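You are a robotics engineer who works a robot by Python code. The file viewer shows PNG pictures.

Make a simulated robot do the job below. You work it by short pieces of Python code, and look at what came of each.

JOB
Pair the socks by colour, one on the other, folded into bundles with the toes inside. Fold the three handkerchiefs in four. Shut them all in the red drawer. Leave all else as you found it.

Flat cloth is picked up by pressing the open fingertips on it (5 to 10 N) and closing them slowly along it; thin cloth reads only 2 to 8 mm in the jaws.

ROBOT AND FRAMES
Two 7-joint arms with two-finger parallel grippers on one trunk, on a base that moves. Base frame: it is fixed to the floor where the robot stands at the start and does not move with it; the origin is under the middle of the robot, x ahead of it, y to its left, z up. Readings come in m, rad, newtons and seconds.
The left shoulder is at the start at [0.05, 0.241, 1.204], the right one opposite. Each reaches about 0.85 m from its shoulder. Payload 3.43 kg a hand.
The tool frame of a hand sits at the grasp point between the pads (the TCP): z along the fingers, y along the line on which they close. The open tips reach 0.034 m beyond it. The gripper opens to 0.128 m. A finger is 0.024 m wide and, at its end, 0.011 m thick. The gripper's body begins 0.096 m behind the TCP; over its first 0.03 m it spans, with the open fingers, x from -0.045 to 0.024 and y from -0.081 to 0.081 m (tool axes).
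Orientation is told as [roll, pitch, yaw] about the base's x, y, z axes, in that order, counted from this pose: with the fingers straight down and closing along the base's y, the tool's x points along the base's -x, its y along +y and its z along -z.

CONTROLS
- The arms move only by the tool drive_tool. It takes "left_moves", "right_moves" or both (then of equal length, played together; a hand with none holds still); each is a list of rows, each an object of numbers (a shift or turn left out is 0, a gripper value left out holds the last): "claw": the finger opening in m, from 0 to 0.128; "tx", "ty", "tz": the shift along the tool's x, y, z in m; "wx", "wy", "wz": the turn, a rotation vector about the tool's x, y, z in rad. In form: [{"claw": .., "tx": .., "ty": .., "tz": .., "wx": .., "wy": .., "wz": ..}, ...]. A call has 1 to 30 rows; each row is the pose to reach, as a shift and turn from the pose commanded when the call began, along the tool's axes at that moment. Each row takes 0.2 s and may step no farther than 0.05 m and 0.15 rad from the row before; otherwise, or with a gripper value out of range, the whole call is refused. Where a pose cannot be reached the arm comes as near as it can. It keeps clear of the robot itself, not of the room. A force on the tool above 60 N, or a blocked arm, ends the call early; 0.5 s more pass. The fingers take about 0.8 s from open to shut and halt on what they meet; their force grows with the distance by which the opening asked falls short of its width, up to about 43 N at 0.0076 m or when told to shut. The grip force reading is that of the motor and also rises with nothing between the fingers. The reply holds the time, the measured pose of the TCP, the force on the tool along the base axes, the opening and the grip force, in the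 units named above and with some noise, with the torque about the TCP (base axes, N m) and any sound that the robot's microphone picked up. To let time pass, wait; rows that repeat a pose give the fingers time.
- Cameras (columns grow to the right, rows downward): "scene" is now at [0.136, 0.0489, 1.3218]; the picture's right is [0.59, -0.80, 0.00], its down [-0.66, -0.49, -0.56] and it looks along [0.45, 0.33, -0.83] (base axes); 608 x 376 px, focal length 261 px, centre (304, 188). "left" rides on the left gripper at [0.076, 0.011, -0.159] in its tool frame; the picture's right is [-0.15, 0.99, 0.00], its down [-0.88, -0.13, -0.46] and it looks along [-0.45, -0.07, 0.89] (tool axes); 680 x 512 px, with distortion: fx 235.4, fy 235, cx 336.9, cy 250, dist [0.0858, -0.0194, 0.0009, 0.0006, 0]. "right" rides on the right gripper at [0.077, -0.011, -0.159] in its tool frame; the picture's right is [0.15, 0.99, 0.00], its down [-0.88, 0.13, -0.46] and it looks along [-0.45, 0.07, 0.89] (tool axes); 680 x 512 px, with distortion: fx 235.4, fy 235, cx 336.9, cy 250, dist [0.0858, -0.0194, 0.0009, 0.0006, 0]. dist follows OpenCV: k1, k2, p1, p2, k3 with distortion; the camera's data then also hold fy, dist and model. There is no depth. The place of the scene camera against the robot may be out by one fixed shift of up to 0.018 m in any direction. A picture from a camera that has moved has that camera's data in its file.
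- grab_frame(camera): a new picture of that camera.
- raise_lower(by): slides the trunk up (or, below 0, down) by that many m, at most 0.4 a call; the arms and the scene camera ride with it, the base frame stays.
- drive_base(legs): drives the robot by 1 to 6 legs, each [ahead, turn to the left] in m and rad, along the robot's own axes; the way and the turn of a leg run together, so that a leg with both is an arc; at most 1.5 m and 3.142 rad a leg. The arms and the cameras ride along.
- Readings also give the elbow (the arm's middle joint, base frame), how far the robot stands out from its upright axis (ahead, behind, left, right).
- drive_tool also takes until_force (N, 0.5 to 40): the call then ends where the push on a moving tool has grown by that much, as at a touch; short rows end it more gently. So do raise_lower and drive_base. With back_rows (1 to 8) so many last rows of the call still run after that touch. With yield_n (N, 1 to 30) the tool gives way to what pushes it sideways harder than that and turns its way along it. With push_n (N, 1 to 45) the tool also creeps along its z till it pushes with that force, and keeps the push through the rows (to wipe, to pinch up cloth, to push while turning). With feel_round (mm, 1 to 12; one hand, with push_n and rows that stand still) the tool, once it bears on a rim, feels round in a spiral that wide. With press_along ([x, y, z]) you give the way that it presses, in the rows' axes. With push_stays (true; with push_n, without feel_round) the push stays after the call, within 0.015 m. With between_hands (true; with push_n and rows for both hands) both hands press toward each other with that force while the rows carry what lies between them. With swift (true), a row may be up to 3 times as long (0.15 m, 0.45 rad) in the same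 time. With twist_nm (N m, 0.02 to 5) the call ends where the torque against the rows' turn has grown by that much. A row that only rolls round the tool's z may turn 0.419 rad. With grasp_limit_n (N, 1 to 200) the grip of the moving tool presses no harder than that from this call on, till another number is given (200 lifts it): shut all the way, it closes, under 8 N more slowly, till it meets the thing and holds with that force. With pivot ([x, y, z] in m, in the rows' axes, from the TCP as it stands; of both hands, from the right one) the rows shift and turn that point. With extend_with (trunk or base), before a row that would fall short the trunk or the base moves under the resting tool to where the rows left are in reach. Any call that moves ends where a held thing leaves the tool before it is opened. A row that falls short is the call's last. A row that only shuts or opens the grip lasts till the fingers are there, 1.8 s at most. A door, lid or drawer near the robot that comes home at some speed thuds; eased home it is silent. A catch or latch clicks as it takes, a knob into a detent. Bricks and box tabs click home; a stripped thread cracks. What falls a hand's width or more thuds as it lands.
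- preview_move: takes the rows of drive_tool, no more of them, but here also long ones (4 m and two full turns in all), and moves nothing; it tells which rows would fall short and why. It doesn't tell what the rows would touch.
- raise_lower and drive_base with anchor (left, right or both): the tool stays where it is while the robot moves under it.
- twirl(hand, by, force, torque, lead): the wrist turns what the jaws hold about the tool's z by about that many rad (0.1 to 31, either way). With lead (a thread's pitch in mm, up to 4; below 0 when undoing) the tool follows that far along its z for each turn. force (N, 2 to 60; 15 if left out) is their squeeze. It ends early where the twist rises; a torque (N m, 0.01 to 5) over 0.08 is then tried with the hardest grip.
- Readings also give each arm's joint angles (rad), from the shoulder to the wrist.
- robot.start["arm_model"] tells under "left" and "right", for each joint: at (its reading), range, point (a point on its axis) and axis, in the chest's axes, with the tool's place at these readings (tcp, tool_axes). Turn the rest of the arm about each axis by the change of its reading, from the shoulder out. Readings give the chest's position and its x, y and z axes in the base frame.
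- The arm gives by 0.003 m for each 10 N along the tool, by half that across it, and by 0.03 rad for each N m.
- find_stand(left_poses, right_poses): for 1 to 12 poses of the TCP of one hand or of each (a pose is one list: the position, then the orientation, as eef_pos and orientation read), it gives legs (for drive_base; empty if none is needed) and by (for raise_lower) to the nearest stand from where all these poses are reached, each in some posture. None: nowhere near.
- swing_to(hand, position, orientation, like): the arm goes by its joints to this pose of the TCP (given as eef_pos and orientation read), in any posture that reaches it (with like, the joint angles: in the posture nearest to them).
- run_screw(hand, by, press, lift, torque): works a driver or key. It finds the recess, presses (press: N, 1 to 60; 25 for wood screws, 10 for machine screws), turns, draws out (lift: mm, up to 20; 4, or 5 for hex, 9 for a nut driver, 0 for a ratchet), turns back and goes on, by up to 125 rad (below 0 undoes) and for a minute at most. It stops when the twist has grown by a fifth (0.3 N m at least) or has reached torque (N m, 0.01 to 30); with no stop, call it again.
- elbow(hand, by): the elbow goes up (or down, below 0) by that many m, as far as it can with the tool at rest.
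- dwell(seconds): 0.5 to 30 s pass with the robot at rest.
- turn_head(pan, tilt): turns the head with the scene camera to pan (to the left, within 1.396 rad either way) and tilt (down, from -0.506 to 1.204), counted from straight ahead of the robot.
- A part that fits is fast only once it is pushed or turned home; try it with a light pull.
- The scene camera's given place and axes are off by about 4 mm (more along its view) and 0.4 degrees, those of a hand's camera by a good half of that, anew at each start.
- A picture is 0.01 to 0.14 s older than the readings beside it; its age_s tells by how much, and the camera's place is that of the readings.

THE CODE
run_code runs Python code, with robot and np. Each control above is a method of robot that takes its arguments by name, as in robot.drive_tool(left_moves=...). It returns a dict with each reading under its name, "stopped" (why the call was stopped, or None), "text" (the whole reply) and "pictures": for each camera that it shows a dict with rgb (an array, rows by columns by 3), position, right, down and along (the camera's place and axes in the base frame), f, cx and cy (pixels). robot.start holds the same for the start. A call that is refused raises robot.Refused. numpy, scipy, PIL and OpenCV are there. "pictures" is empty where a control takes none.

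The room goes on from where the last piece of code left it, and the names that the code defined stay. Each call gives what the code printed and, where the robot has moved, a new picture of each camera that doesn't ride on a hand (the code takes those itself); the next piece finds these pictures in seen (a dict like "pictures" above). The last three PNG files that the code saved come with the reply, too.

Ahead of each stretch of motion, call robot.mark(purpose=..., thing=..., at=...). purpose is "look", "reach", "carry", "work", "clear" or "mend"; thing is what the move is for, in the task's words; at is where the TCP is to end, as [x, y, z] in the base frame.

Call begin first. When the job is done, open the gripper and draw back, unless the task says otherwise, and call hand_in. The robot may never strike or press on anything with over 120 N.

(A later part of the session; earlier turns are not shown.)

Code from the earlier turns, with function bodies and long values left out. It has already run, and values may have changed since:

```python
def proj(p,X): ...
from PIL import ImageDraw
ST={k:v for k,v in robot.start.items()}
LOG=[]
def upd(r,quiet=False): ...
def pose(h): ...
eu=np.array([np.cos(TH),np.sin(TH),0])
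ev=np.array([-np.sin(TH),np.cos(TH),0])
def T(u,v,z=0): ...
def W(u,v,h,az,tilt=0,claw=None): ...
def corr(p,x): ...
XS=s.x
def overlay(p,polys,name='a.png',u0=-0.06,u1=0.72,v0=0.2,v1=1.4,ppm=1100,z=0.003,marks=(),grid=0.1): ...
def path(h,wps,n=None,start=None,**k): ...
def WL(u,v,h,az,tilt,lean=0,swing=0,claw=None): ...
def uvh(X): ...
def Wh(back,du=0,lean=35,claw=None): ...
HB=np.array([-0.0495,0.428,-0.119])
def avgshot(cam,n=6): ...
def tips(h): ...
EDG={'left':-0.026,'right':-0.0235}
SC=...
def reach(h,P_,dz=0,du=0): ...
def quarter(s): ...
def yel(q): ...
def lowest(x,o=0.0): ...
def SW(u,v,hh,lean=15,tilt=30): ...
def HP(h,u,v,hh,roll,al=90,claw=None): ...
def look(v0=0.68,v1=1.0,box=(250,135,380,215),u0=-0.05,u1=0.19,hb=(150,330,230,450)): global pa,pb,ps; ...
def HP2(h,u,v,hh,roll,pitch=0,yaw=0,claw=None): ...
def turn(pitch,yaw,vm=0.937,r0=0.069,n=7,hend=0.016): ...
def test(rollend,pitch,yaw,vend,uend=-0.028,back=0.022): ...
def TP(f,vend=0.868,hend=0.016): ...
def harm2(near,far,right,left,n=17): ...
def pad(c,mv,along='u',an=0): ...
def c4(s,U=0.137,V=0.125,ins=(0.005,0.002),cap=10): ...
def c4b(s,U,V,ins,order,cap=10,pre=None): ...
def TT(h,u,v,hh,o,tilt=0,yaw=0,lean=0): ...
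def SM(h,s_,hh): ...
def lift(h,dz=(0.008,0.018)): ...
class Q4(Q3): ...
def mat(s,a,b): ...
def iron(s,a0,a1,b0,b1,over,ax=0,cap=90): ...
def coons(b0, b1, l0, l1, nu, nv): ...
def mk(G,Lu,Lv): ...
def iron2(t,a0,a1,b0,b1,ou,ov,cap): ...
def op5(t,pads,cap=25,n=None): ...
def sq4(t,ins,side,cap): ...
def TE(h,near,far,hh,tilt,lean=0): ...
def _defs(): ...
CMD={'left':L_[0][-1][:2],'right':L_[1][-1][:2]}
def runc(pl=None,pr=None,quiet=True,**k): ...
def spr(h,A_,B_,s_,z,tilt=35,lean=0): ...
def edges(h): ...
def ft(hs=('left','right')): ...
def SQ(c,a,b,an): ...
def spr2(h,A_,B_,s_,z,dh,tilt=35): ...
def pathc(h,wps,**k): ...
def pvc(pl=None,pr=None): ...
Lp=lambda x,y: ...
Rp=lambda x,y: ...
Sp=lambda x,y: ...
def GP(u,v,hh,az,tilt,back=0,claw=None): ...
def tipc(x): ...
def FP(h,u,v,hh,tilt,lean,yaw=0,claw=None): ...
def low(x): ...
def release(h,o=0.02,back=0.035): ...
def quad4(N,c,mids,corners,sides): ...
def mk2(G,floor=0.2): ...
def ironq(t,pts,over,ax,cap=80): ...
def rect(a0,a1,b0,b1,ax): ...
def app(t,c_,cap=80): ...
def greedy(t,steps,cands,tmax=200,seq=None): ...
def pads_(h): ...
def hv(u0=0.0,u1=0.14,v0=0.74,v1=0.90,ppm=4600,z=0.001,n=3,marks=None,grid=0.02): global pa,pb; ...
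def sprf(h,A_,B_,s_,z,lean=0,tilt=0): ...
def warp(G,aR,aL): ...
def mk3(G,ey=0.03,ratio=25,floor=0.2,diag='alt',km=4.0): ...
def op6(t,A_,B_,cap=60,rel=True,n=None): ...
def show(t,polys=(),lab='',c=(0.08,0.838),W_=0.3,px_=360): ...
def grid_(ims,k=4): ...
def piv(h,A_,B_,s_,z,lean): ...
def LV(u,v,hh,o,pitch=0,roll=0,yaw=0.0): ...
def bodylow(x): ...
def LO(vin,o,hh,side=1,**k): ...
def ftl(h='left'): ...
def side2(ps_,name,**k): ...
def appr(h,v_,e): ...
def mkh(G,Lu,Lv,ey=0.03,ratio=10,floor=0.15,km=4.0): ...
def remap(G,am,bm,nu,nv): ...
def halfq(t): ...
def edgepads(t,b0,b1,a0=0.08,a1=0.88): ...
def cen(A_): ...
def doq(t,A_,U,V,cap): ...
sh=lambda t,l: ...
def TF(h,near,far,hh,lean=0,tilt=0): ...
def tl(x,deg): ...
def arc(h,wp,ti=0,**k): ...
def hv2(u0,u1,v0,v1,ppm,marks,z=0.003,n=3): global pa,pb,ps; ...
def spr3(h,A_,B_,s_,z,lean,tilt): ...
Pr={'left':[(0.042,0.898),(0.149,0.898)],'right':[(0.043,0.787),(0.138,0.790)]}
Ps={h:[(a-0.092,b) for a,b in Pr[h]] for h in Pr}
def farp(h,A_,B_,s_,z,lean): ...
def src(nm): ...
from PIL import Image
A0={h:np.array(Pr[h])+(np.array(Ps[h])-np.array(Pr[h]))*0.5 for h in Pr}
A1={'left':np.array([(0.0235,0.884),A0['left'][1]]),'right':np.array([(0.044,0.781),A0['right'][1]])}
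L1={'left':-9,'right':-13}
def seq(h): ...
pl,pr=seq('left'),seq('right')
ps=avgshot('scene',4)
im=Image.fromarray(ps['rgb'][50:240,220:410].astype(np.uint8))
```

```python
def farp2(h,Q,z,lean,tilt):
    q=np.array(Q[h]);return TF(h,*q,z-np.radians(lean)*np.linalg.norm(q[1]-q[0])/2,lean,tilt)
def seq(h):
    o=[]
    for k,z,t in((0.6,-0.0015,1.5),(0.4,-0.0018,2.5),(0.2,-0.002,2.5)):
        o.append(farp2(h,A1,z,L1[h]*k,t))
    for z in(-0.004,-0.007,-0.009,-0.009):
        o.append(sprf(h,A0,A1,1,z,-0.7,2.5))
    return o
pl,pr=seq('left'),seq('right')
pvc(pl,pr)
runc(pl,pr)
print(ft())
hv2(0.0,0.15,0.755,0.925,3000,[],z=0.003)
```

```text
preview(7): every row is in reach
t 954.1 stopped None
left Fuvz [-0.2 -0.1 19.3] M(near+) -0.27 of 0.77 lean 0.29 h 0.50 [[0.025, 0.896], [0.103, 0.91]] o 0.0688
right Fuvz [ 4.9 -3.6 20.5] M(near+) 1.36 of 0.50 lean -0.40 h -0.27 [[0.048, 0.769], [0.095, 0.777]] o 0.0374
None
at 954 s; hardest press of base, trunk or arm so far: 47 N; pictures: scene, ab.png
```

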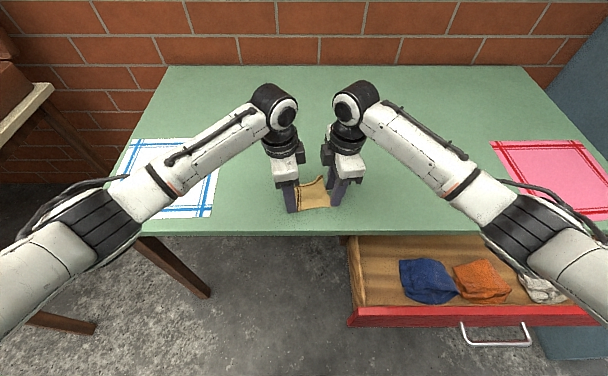

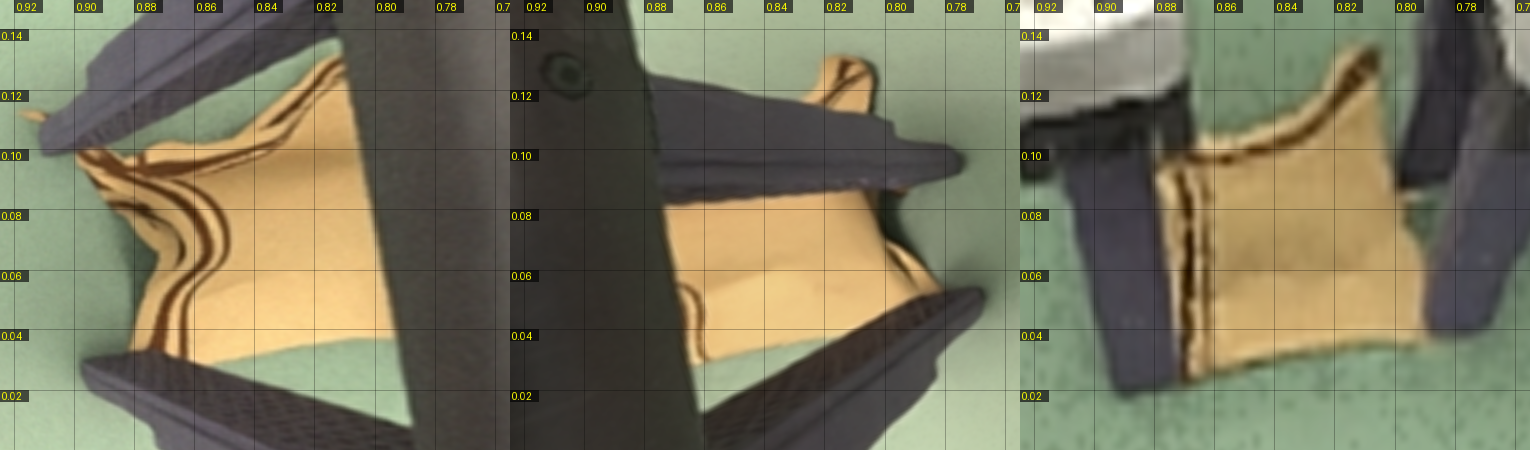

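```python
A2={'left':np.array([(0.0235,0.885),(0.131,0.897)]),'right':np.array([(0.044,0.781),(0.139,0.788)])}
ss=list(np.linspace(0,0.8,9)[1:])+[0.8]
pl=[sprf('left',A1,A2,s,-0.009,-0.7,2.5) for s in ss];pr=[sprf('right',A1,A2,s,-0.009,-0.7,2.5) for s in ss]
pvc(pl,pr)
robot.mark(purpose='mend',thing='yellow handkerchief',at=[float(x) for x in pl[-1][0]])
runc(pl,pr)
print(ft())
hv2(0.0,0.17,0.755,0.925,3000,[],z=0.003)
```

```text
preview(9): every row is in reach
t 957.0 stopped None
left Fuvz [-3.5 -0.  19.8] M(near+) -0.34 of 1.01 lean 0.23 h 0.60 [[0.023, 0.896], [0.125, 0.909]] o 0.0911
right Fuvz [-2.1 -2.5 18.6] M(near+) 0.93 of 0.80 lean -0.57 h -0.42 [[0.044, 0.77], [0.13, 0.776]] o 0.0749
None
at 957 s; hardest press of base, trunk or arm so far: 47 N; pictures: scene, ab.png
```

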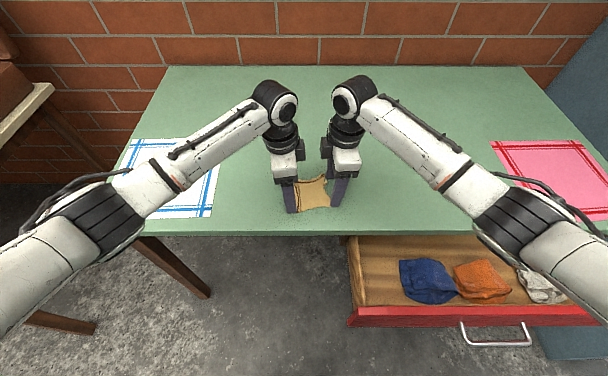

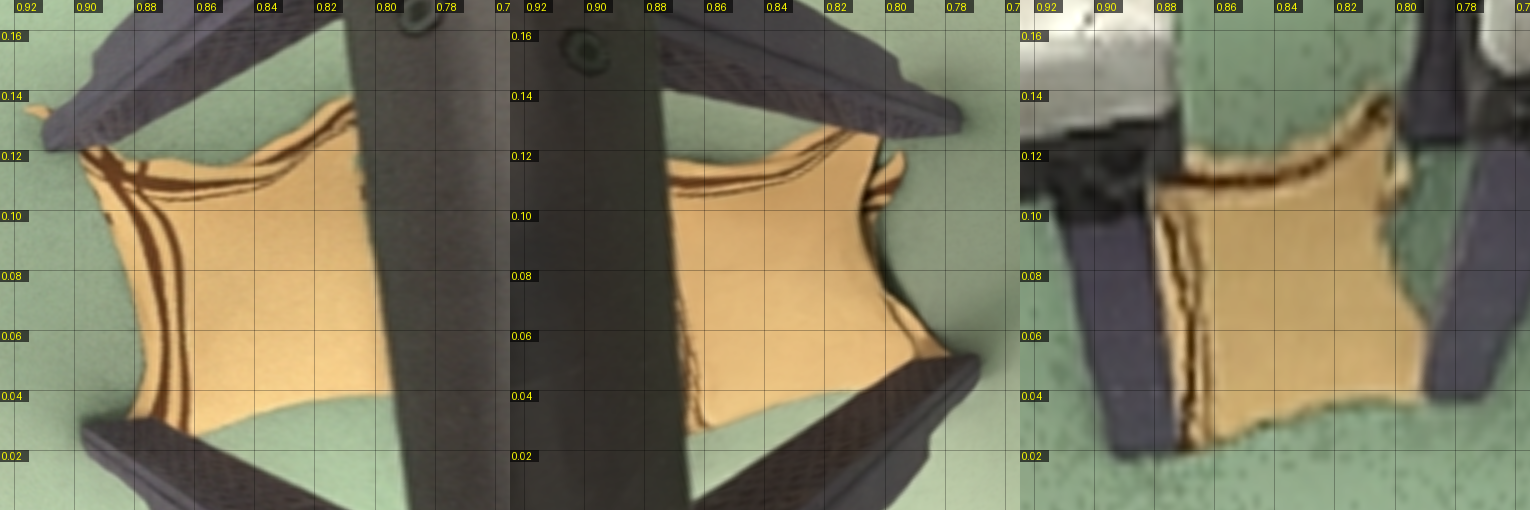

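```python
pa=avgshot('left',6); pb=avgshot('right',6)
im=Image.fromarray(np.hstack([pa['rgb'][180:315,250:430],pb['rgb'][180:315,250:430]]).astype(np.uint8));im.resize((im.width*4,im.height*4),Image.LANCZOS).save('z.png')
overlay(pb,[],'o.png',0.03,0.15,0.76,0.86,7000,0.003,grid=0.01)
```

```text
at 957 s; hardest press of base, trunk or arm so far: 47 N; pictures: z.png, o.png
```

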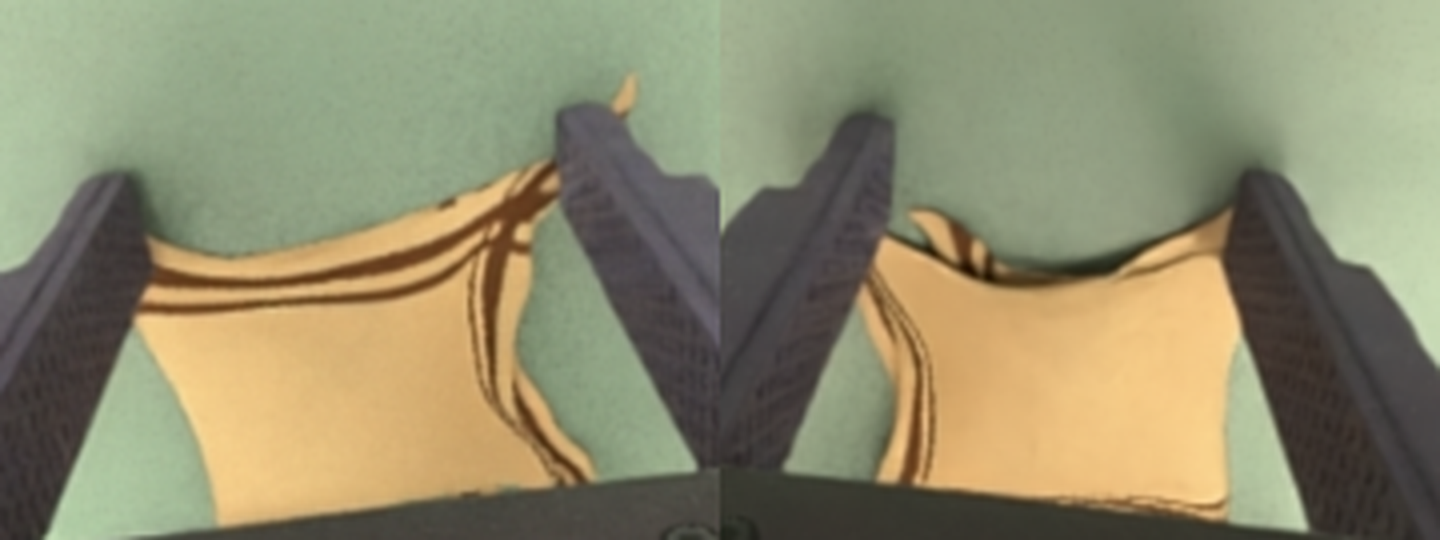

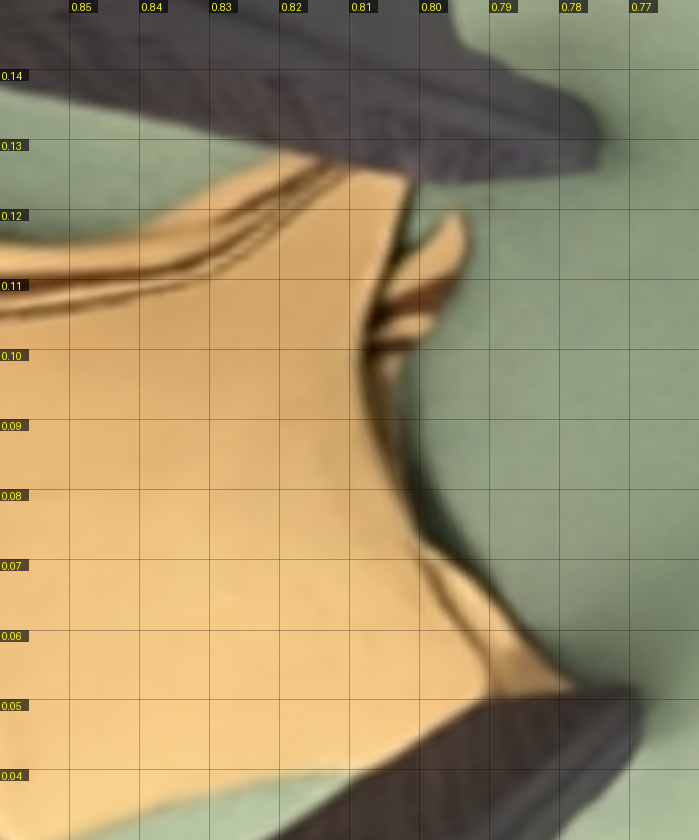

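```python
A3={h:A1[h]+(A2[h]-A1[h])*0.8 for h in A1}
def nearp(h,q,z,lean,tilt):
    q=np.array(q);return TF(h,*q,z+np.radians(lean)*np.linalg.norm(q[1]-q[0])/2,lean,tilt)
n_=A3['right'][0]
pr=[nearp('right',[n_,A3['right'][1]],-0.004,2,2.5),nearp('right',[n_,A3['right'][1]],-0.002,7,2.5),nearp('right',[n_,(0.121,0.789)],-0.002,9,2.5),nearp('right',[n_,(0.1135,0.7905)],-0.002,9,2.5),nearp('right',[n_,(0.1135,0.7905)],-0.002,5,2),
    nearp('right',[n_,(0.1135,0.7905)],-0.003,1,1.5),nearp('right',[n_,(0.1135,0.7905)],-0.007,-1,1.5),nearp('right',[n_,(0.1135,0.7905)],-0.009,-1.2,1.5)]
pr+=[nearp('right',[n_,(0.1135+0.021*k,0.7905-0.001*k)],-0.009,-1.2,1.5) for k in(0.2,0.4,0.6,0.8,1,1)]
pvc(None,pr)
robot.mark(purpose='mend',thing='yellow handkerchief',at=[float(x) for x in pr[-1][0]])
runc(None,pr)
print(ft())
hv2(0.0,0.17,0.755,0.925,3000,[],z=0.003)
```

```text
preview(14): every row is in reach
t 960.1 stopped None
left Fuvz [-2.2 -0.  19.2] M(near+) -0.24 of 0.98 lean 0.23 h 0.60 [[0.024, 0.896], [0.125, 0.909]] o 0.0911
right Fuvz [-5.2 -0.7 21.4] M(near+) -0.09 of 0.97 lean -0.51 h -0.19 [[0.045, 0.771], [0.135, 0.779]] o 0.0792
None
at 960 s; hardest press of base, trunk or arm so far: 47 N; pictures: scene, ab.png
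```

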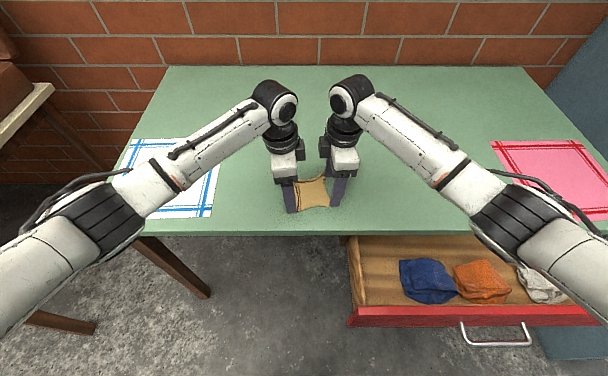

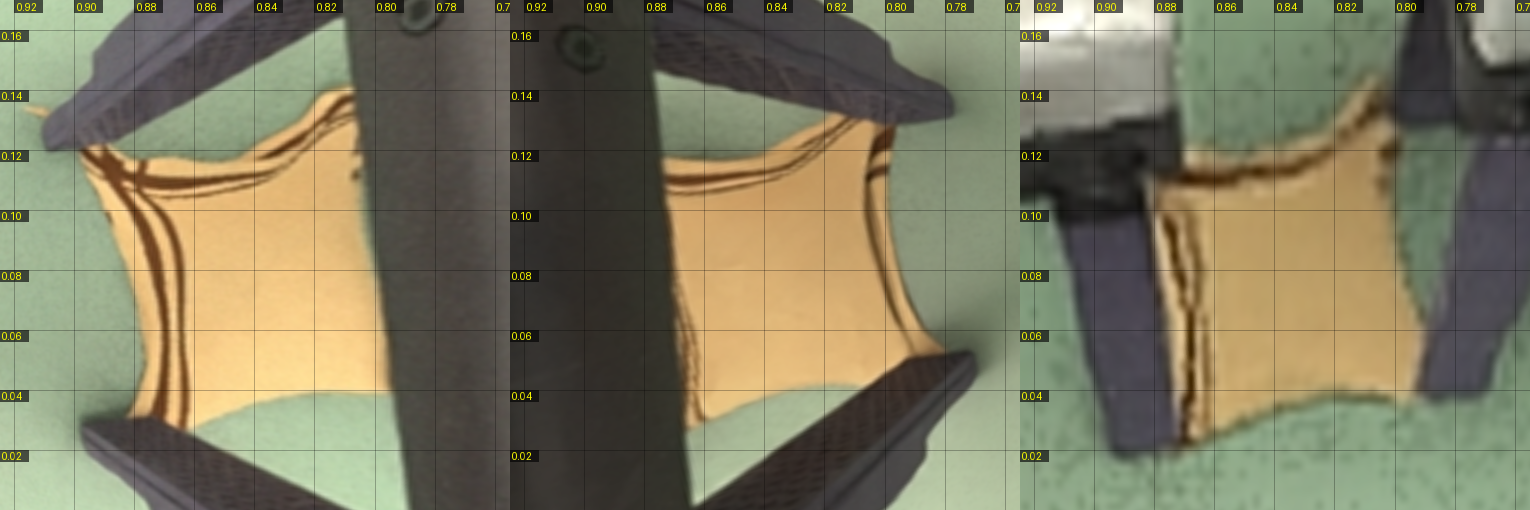

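```python
nl0,fl0=A3['left'];nl1=np.array([0.0225,0.8935])
fr0=np.array([0.1345,0.7895]);fr1=np.array([0.133,0.804]);fr2=np.array([0.137,0.789])
pr=[nearp('right',[n_,fr0],-0.004,2,2.5),nearp('right',[n_,fr0],-0.002,6,3),nearp('right',[n_,(fr0+fr1)/2],-0.002,8,3.5),nearp('right',[n_,fr1],-0.002,8,3.5),nearp('right',[n_,fr1],-0.002,4,3),
    nearp('right',[n_,fr1],-0.004,0.5,2.5),nearp('right',[n_,fr1],-0.008,-1,2.5),nearp('right',[n_,fr1],-0.011,-1.2,2.5)]
pr+=[nearp('right',[n_,fr1+(fr2-fr1)*k],-0.011,-1.2,2.5-1.5*k) for k in(0.2,0.4,0.6,0.8,1,1)]
pl=[TF('left',nl0+(nl1-nl0)*min(1,(i+1)/4),fl0,-0.009-0.002*min(1,(i+1)/4),-0.7,2.5+0.7*min(1,(i+1)/4)) for i in range(len(pr))]
pvc(pl,pr)
robot.mark(purpose='mend',thing='yellow handkerchief',at=[float(x) for x in pr[-1][0]])
runc(pl,pr)
print(ft())
hv2(0.0,0.17,0.755,0.925,3000,[],z=0.003)
```

```text
preview(14): every row is in reach
t 963.2 stopped None
left Fuvz [ 0.6 -3.7 22.1] M(near+) 0.04 of 1.13 lean 0.29 h 0.33 [[0.025, 0.902], [0.127, 0.907]] o 0.0911
right Fuvz [ 0.5  2.5 24.5] M(near+) 0.31 of 1.14 lean -0.23 h -0.12 [[0.047, 0.772], [0.14, 0.781]] o 0.0821
None
at 965 s; hardest press of base, trunk or arm so far: 47 N; pictures: scene, ab.png
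```

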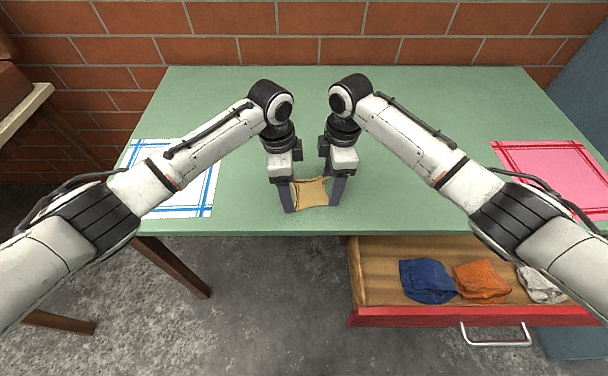

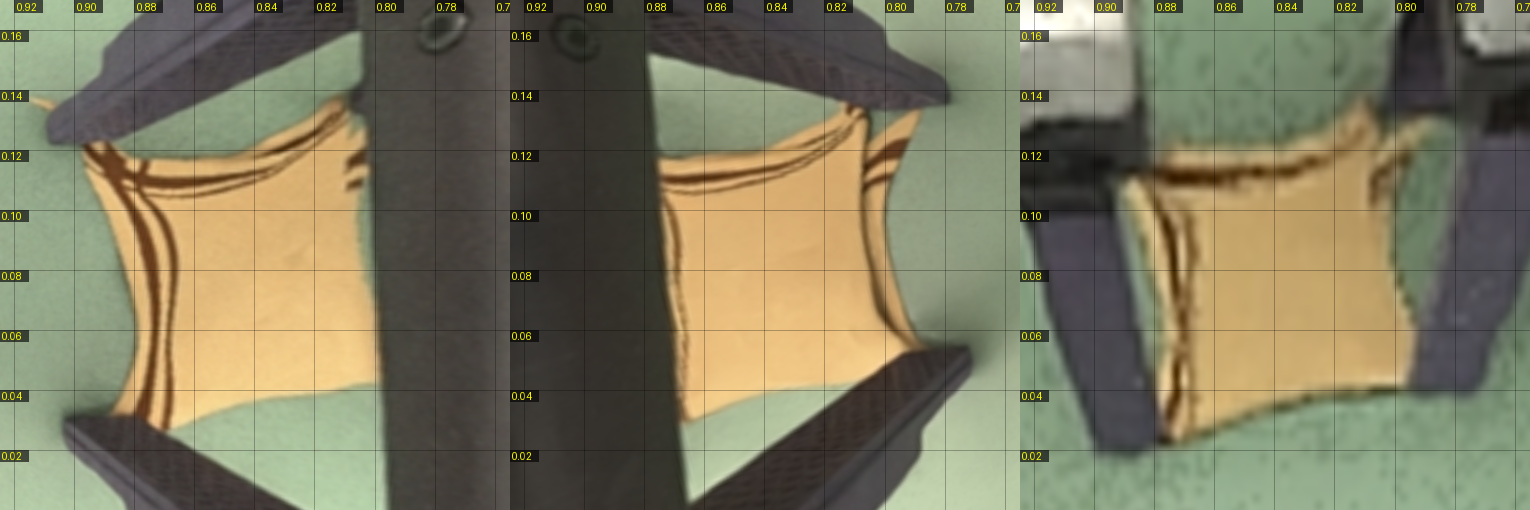

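```python
upl=TF('left',nl1,fl0,0.012,0,3);upr=TF('right',n_,fr2,0.012,0,2)
l0=[TF('left',nl1,fl0,-0.003,-0.3,3),TF('left',nl1,fl0,0.004,0,3),upl]
r0=[TF('right',n_,fr2,-0.003,-0.5,1.5),TF('right',n_,fr2,0.004,0,2),upr]
l1=path('left',[W(0.075,0.89,0.032,-70,2,0.085),W(0.0755,0.841,0.028,10,0,0.04)],start=upl[:2],claw0=upl[2],n=15)
r1=path('right',[TT('right',0.08,0.755,0.035,0.075,2),TT('right',0.01,0.62,0.06,0.04,0)],start=upr[:2],claw0=upr[2],n=10)
r1+=[r1[-1]]*(len(l1)-len(r1))
pl,pr=l0+l1,r0+r1
pvc(pl,pr)
for a,b in zip(pl,pr): print(np.round(uvh(a[0]),3),np.round(uvh(b[0]),3),round(a[2],3),round(low(a),3))
```

```text
preview(18): every row is in reach
[0.074 0.897 0.032] [0.091 0.784 0.031] 0.092 -0.003
[0.074 0.897 0.039] [0.091 0.784 0.038] 0.092 0.004
[0.074 0.897 0.047] [0.091 0.784 0.046] 0.092 0.012
[0.074 0.896 0.049] [0.089 0.779 0.051] 0.091 0.015
[0.075 0.893 0.057] [0.085 0.766 0.063] 0.089 0.023
[0.076 0.89  0.065] [0.077 0.747 0.072] 0.086 0.031
[0.076 0.885 0.066] [0.069 0.727 0.078] 0.082 0.032
[0.076 0.881 0.066] [0.059 0.707 0.083] 0.078 0.032
[0.076 0.877 0.066] [0.048 0.686 0.088] 0.074 0.032
[0.076 0.873 0.066] [0.037 0.665 0.091] 0.07 0.032
[0.076 0.869 0.066] [0.024 0.643 0.093] 0.065 0.031
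[0.076 0.864 0.066] [0.014 0.626 0.094] 0.061 0.031
[0.076 0.86  0.065] [0.01  0.62  0.094] 0.057 0.031
[0.076 0.855 0.065] [0.01  0.62  0.094] 0.053 0.03
[0.076 0.851 0.064] [0.01  0.62  0.094] 0.048 0.03
[0.076 0.846 0.063] [0.01  0.62  0.094] 0.044 0.029
[0.076 0.842 0.062] [0.01  0.62  0.094] 0.041 0.028
[0.076 0.841 0.062] [0.01  0.62  0.094] 0.04 0.028
at 965 s; hardest press of base, trunk or arm so far: 47 N; pictures: scene
```

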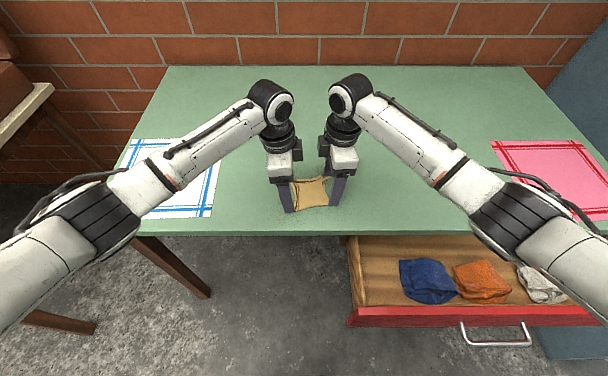

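```python
robot.mark(purpose='reach',thing='yellow handkerchief',at=[float(x) for x in pl[-1][0]])
runc(pl,pr)
pa=avgshot('left',4);ps=corr(avgshot('scene',4),XS)
side2([pa,ps],'ab.png',u0=-0.05,u1=0.18,v0=0.74,v1=0.95,ppm=3000,z=0.003,grid=0.02)
```

```text
t 968.7 stopped None
at 969 s; hardest press of base, trunk or arm so far: 47 N; pictures: scene, ab.png
```

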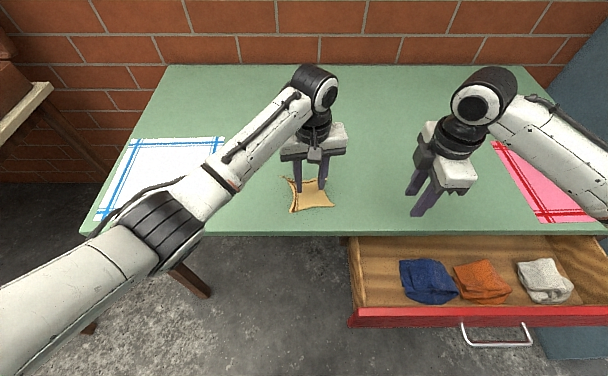

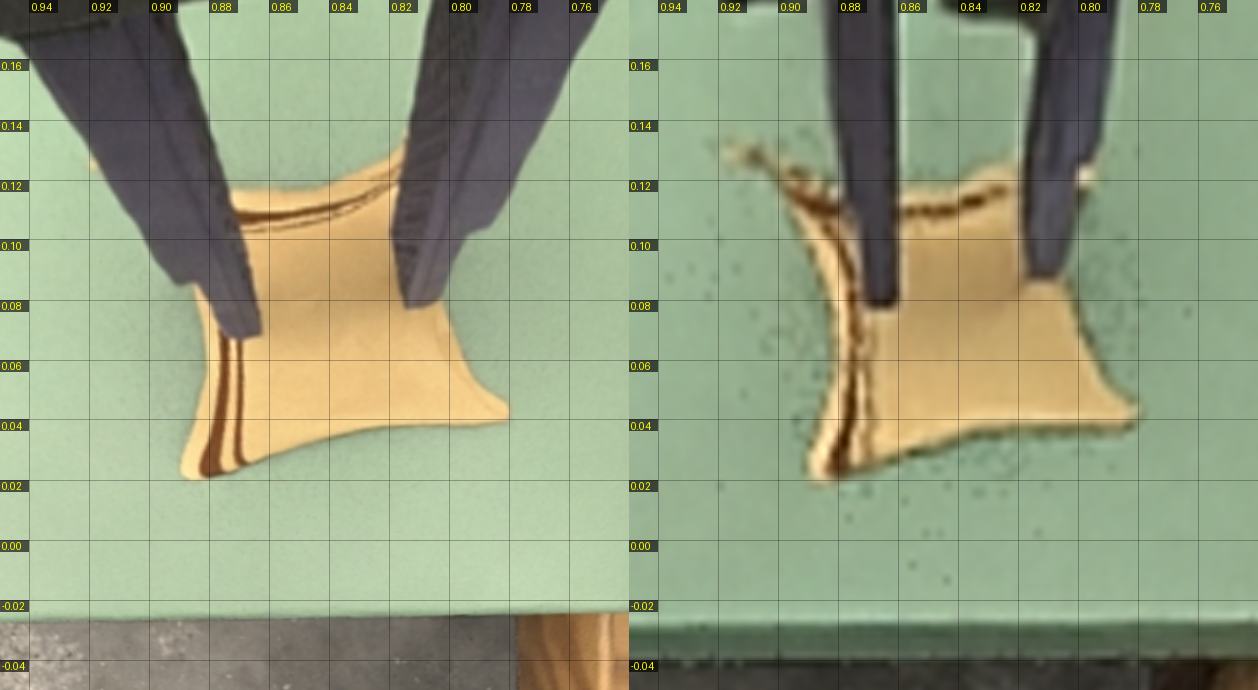

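```python
pl=[W(0.071,0.8415,0.016,10,0,0.04),W(0.069,0.842,0.007,10,0,0.04),W(0.069,0.842,0.002,10,0,0.04),W(0.069,0.842,-0.0005,10,0,0.04)]
sl=[W(0.069-0.079*k,0.842-0.012*k,-0.0005,10-10*k,0,0.04) for k in (0.04,0.12,0.24,0.38,0.52,0.66,0.79,0.9,0.97,1)]
pl+=sl
pvc(pl)
robot.mark(purpose='carry',thing='yellow handkerchief',at=[float(x) for x in pl[-1][0]])
runc(pl)
print(ft())
pa=avgshot('left',4);ps=corr(avgshot('scene',4),XS)
side2([pa,ps],'ab.png',u0=-0.09,u1=0.14,v0=0.73,v1=0.94,ppm=3000,z=0.003,grid=0.02)
```

```text
preview(14): every row is in reach
t 971.8 stopped None
left Fuvz [1.1 0.5 6.7] M(near+) 0.06 of 0.17 lean 0.12 h 2.14 [[-0.02, 0.805], [-0.02, 0.855]] o 0.0385
right Fuvz [2.8 0.1 1.8] M(near+) 0.57 of 0.05 lean 0.12 h 59.62 [[-0.015, 0.608], [0.037, 0.608]] o 0.041
None
at 973 s; hardest press of base, trunk or arm so far: 47 N; pictures: scene, ab.png
```

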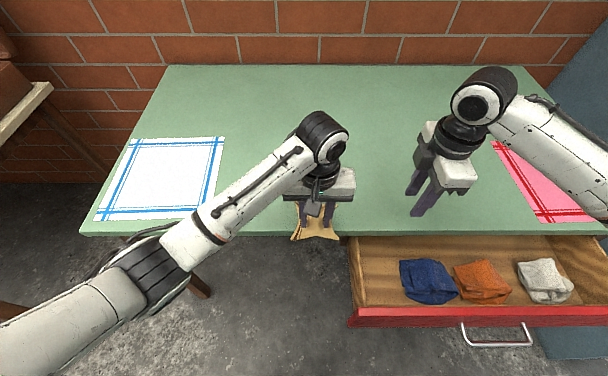

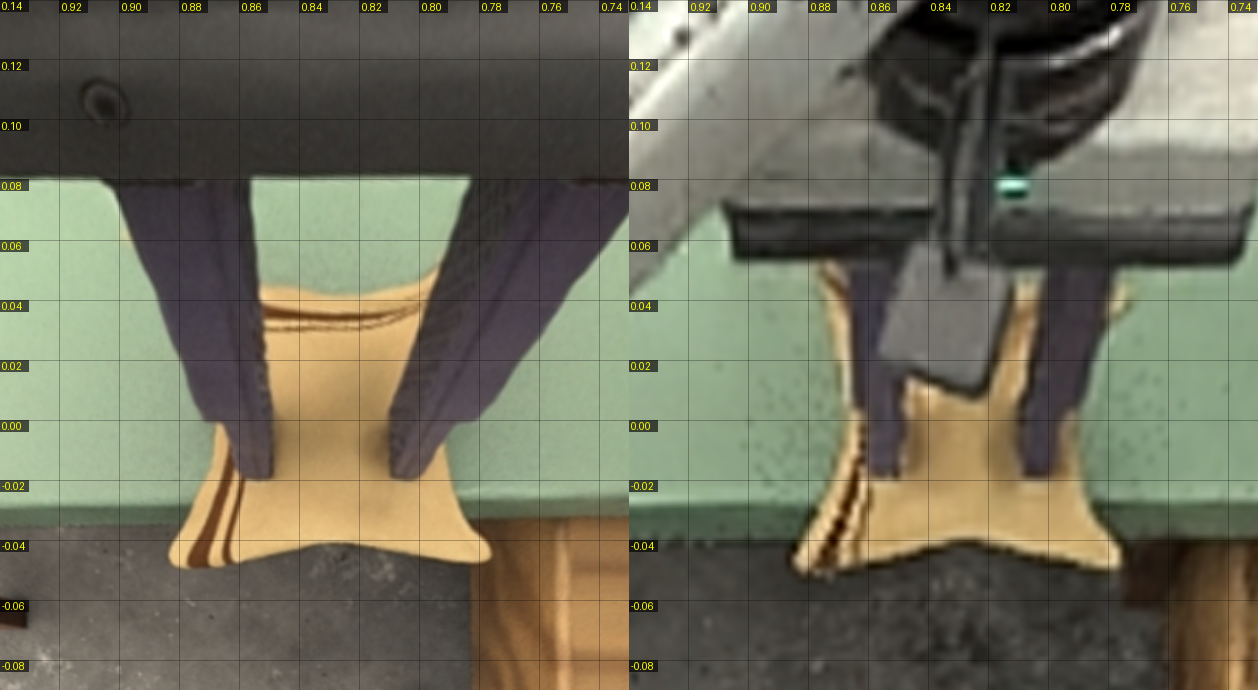

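```python
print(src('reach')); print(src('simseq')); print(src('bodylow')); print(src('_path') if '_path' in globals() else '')
print(HB)
def shf(x,du,dv=0): return (x[0]+du*eu+dv*ev,x[1],x[2]) if len(eu)==3 else None
print(eu,ev)
for travel in (0.185,0.26,0.33):
    for lean in (35,20,0):
        x=shf(Wh(-0.002,-travel,lean,0.04),0.061)
        print(travel,lean,reach('right',x))
```

```text
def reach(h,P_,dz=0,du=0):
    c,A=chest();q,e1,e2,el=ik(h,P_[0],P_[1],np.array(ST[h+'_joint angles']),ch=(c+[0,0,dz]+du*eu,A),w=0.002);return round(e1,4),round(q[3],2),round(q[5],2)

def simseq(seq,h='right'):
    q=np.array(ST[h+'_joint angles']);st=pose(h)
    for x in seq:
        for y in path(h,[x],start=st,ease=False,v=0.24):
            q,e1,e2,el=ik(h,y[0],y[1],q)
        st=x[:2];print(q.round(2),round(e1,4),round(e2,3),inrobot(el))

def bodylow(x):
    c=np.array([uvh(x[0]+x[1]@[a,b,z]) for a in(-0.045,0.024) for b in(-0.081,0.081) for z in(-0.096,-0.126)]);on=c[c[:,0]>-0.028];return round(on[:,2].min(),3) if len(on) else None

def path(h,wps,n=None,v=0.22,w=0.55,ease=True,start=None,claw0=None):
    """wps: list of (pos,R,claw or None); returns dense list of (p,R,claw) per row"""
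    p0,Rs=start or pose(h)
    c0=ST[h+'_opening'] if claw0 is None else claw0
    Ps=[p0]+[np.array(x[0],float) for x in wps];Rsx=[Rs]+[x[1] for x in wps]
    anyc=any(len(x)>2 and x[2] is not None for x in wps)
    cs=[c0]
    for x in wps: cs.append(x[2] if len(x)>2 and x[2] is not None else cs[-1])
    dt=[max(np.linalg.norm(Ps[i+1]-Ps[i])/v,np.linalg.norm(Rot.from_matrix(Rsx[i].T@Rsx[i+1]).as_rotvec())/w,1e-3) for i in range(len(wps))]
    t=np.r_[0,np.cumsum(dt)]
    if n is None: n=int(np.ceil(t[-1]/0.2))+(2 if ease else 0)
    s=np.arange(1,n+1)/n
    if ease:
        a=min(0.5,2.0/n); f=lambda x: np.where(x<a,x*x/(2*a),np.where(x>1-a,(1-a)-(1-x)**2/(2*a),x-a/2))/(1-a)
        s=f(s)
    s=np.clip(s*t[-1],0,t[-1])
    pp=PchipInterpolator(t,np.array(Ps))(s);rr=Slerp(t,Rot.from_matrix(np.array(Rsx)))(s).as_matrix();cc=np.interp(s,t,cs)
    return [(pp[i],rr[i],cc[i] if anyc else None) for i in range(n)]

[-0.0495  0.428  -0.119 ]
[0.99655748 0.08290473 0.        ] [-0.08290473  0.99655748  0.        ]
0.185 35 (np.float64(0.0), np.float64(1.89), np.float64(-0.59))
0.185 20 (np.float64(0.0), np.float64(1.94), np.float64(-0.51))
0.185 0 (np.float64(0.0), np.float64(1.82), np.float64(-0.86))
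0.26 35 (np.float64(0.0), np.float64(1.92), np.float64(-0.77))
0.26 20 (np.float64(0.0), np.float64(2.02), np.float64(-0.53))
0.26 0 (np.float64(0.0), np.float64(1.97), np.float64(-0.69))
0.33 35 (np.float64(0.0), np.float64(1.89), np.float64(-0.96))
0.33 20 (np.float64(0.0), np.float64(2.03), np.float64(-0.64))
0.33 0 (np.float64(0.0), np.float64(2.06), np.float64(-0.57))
at 973 s; hardest press of base, trunk or arm so far: 47 N; pictures: none, as the robot has not moved
```

```python
l0=[W(-0.013,0.83,-0.0005,0,0,0.04),W(-0.015,0.83,-0.0005,0,0,0.04),W(-0.015,0.83,0.004,0,0,0.04),W(-0.014,0.831,0.016,0,0,0.04)]
l1=path('left',[W(0.01,0.88,0.04,-15,0,0.05),TT('left',0.15,1.105,0.04,0.128)],start=l0[-1][:2],claw0=0.04,n=14)
pl=l0+l1
TR=0.185
pr=path('right',[WL(-0.16,0.50,0.05,90,0,15,claw=0.04),WL(-0.27,0.432,-0.005,90.5,0,30,claw=0.04),Wh(0.06,-TR,35,0.04)],start=CMD['right'],claw0=0.04,n=18)
for b in pr: print(np.round(uvh(b[0]+b[1][:,2]*0.034),3),round(low(b),3))
print(len(pl),len(pr))
pvc(pl,pr)
```

```text
[0.004 0.616 0.06 ] 0.06
[-0.012  0.603  0.06 ] 0.059
[-0.034  0.587  0.059] 0.057
[-0.056  0.571  0.058] 0.055
[-0.078  0.555  0.057] 0.053
[-0.1    0.54   0.056] 0.05
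[-0.121  0.526  0.054] 0.048
[-0.143  0.511  0.052] 0.045
[-0.164  0.497  0.049] 0.041
[-0.189  0.482  0.045] 0.035
[-0.217  0.466  0.036] 0.025
[-0.243  0.451  0.025] 0.013
[-0.262  0.44   0.012] -0.002
[-0.27   0.433 -0.002] -0.018
[-0.269  0.43  -0.022] -0.038
[-0.267  0.428 -0.049] -0.066
[-0.263  0.427 -0.073] -0.091
[-0.261  0.426 -0.081] -0.099
18 18
preview(18): right hand would fall short: row 9, 10, 11, 12, 13, 14, 15 (row 9: joint 4 at its end (1 is at the shoulder); short by 0.008 m and 0.017 rad; another posture of the arm reaches the last pose; with extend_with the robot looks for a place from which the rows are in reach)
at 976 s; hardest press of base, trunk or arm so far: 47 N; pictures: scene
```

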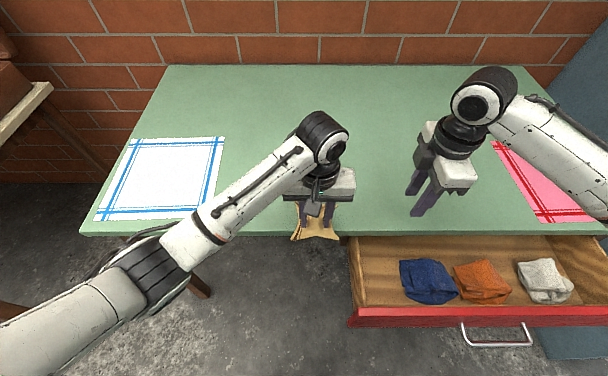

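```python
for tilt,vv in ((15,0.44),(22,0.44),(15,0.41)):
    pr=path('right',[WL(-0.10,0.50,0.035,90,tilt*0.6,5,claw=0.04),WL(-0.21,vv,0.005,90,tilt,15,claw=0.04),WL(-0.272,vv-0.01,-0.03,90.5,tilt*0.7,27,claw=0.04),Wh(0.055,-TR,35,0.04)],start=CMD['right'],claw0=0.04,n=18)
    print(tilt,vv,len(pr));pvc(pl,pr)
for b in pr: print(np.round(uvh(b[0]+b[1][:,2]*0.034),3),round(low(b),3))
```

```text
15 0.44 18
preview(18): every row is in reach
22 0.44 18
preview(18): every row is in reach
15 0.41 18
preview(18): every row is in reach
[0.005 0.614 0.059] 0.059
[-0.01   0.598  0.056] 0.055
[-0.031  0.576  0.052] 0.05
[-0.051  0.555  0.048] 0.045
[-0.073  0.535  0.043] 0.039
[-0.094  0.515  0.038] 0.034
[-0.116  0.494  0.033] 0.027
[-0.139  0.471  0.028] 0.021
[-0.161  0.449  0.022] 0.014
[-0.184  0.431  0.016] 0.007
[-0.207  0.421  0.009] -0.002
[-0.233  0.415 -0.001] -0.013
[-0.26   0.412 -0.013] -0.028
[-0.273  0.41  -0.028] -0.044
[-0.271  0.411 -0.045] -0.061
[-0.267  0.417 -0.064] -0.081
[-0.261  0.424 -0.08 ] -0.098
[-0.258  0.426 -0.085] -0.103
at 979 s; hardest press of base, trunk or arm so far: 47 N; pictures: scene
```

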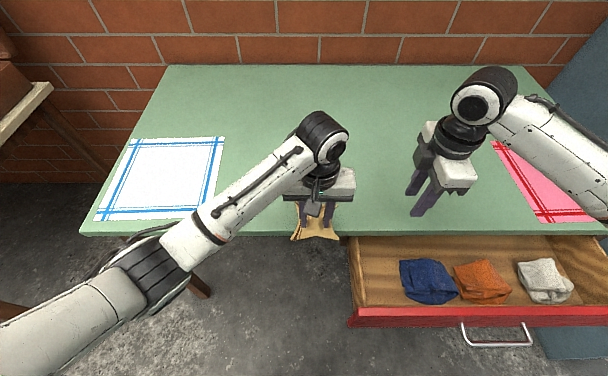

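```python
tilt,vv=15,0.44
pr=path('right',[WL(-0.10,0.50,0.035,90,tilt*0.6,5,claw=0.04),WL(-0.21,vv,0.005,90,tilt,15,claw=0.04),WL(-0.272,vv-0.01,-0.03,90.5,tilt*0.7,27,claw=0.04),Wh(0.055,-TR,35,0.04)],start=CMD['right'],claw0=0.04,n=18)
robot.mark(purpose='reach',thing='red drawer handle',at=[float(x) for x in pr[-1][0]])
runc(pl,pr)
print(ft())
pb=avgshot('right',4);ps=corr(avgshot('scene',4),XS)
pts=[T(HB[0]-TR,0.358,HB[2]),T(HB[0]-TR,0.428,HB[2]),T(HB[0]-TR,0.497,HB[2])]
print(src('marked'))
im=Image.fromarray(pb['rgb'].astype(np.uint8)).resize((1360,1024),Image.LANCZOS);d=ImageDraw.Draw(im)
for P_ in pts:
    x,y=np.ravel(proj(pb,P_))[:2]*2;d.ellipse([x-4,y-4,x+4,y+4],outline=(0,255,0))
im.save('r.png')
```

```text
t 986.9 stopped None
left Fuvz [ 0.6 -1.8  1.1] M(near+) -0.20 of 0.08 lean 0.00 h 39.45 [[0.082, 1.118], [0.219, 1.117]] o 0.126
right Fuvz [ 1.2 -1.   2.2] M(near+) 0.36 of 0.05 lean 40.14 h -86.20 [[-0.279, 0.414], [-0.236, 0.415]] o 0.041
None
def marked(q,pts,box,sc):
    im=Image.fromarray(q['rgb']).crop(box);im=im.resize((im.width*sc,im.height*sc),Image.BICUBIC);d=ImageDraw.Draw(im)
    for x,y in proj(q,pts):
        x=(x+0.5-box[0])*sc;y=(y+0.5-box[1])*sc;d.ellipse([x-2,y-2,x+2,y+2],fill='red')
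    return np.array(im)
at 989 s; hardest press of base, trunk or arm so far: 47 N; pictures: scene, r.png
```

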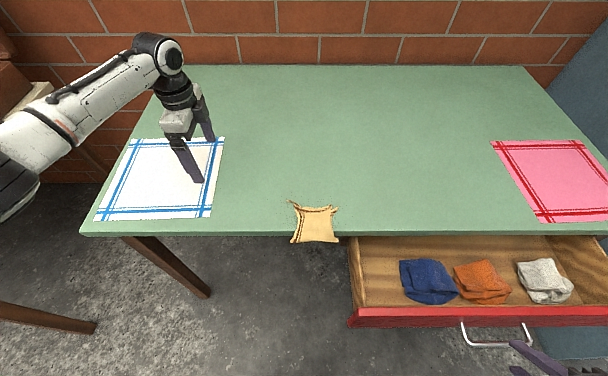

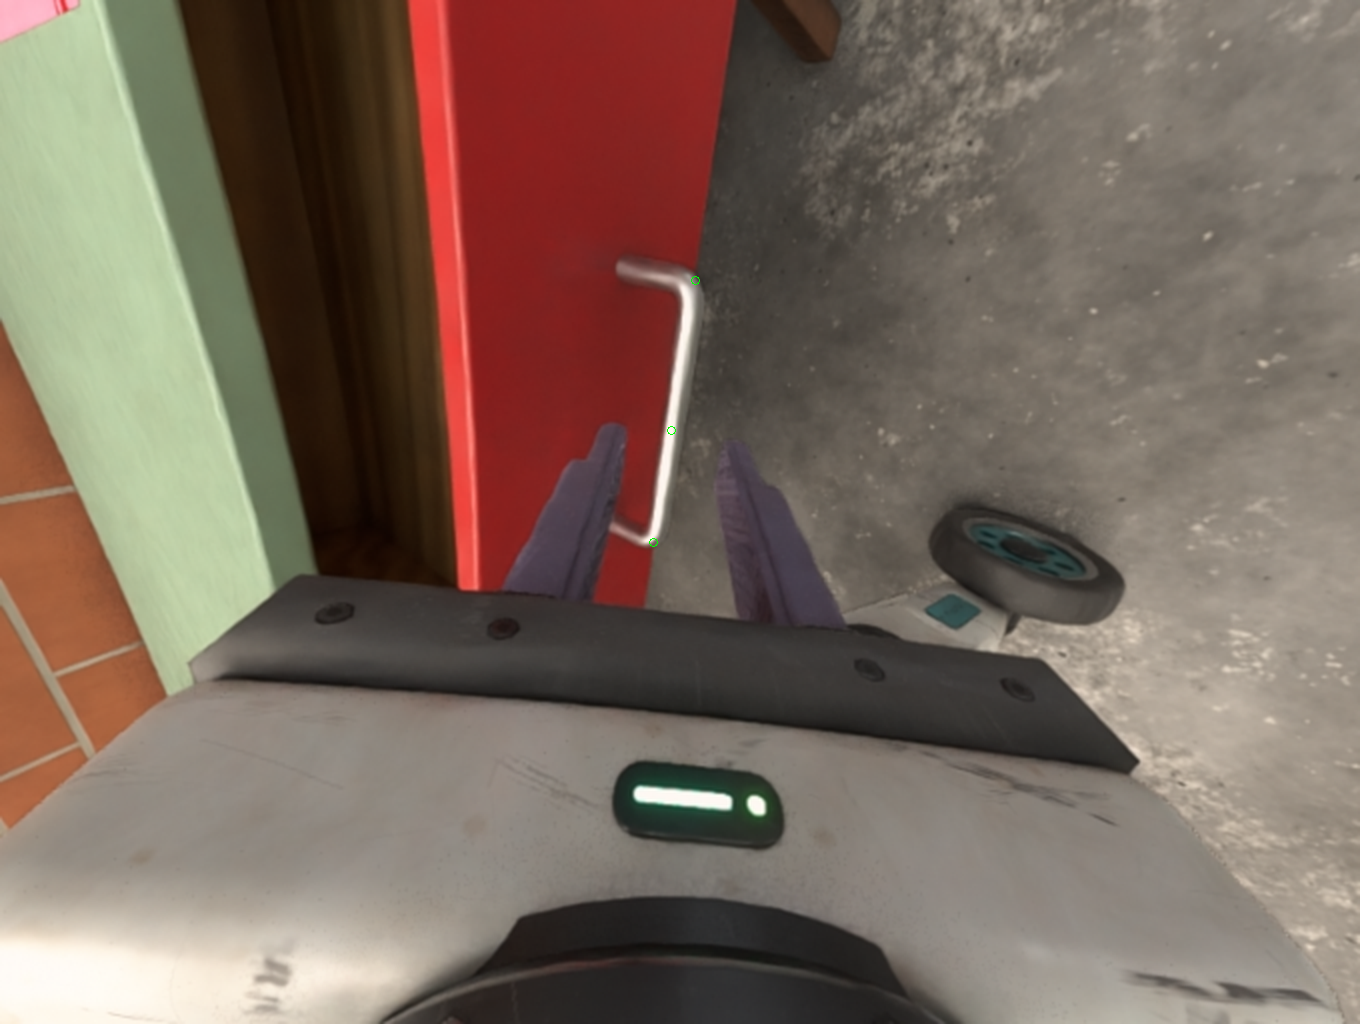

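```python
pr=[Wh(0.04,-TR,35,0.04),Wh(0.022,-TR,35,0.038),Wh(0.008,-TR,35,0.034),Wh(-0.002,-TR,35,0.028),Wh(-0.002,-TR,35,0.0)]
pvc(None,pr)
runc(None,pr)
print(ft())
robot.mark(purpose='look',thing='red drawer',at=[float(x) for x in pr[-1][0]])
upd(robot.turn_head(pan=0,tilt=1.204),True)
ps=corr(avgshot('scene',4),XS)
im=Image.fromarray(ps['rgb'].astype(np.uint8));im.resize((im.width*2,im.height*2),Image.LANCZOS).save('s.png')
```

```text
preview(5): every row is in reach
t 991.0 stopped None
left Fuvz [ 0.3 -1.6  1.3] M(near+) -0.25 of 0.09 lean 0.00 h 39.62 [[0.082, 1.118], [0.219, 1.118]] o 0.126
right Fuvz [1.5 0.8 4. ] M(near+) 0.68 of 0.04 lean 40.32 h -132.88 [[-0.234, 0.414], [-0.215, 0.414]] o 0.0115
None
at 992 s; hardest press of base, trunk or arm so far: 47 N; pictures: scene, s.png
```

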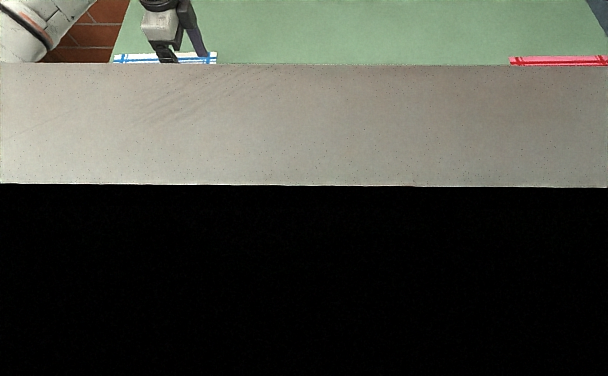

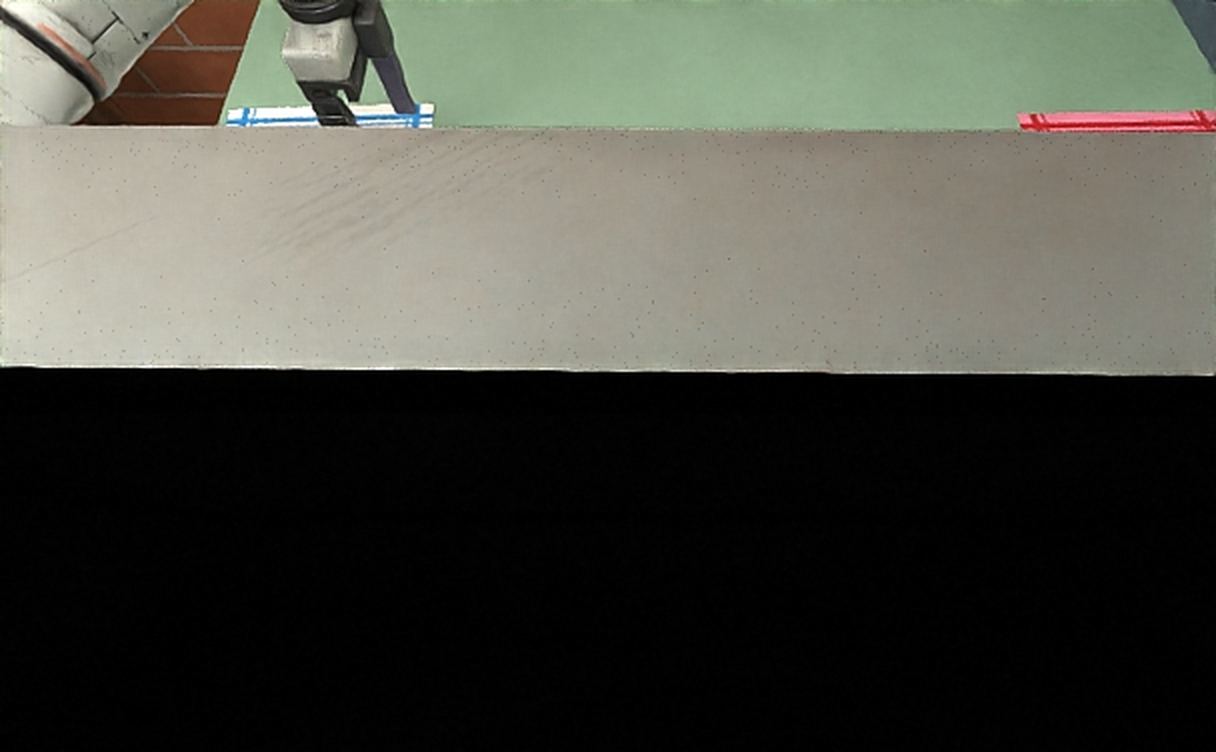

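```python
upd(robot.turn_head(pan=0,tilt=0.95),True)
pa=avgshot('left',4)
im=Image.fromarray(pa['rgb'].astype(np.uint8));im.resize((im.width*2,im.height*2),Image.LANCZOS).save('l.png')
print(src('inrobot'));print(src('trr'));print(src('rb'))
```

```text
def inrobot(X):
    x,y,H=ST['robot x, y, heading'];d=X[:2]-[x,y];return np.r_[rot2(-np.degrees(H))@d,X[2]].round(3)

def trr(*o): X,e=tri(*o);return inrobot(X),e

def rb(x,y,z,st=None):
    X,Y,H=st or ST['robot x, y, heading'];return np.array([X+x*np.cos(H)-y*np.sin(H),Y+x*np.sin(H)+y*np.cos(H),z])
at 994 s; hardest press of base, trunk or arm so far: 47 N; pictures: scene, l.png
```

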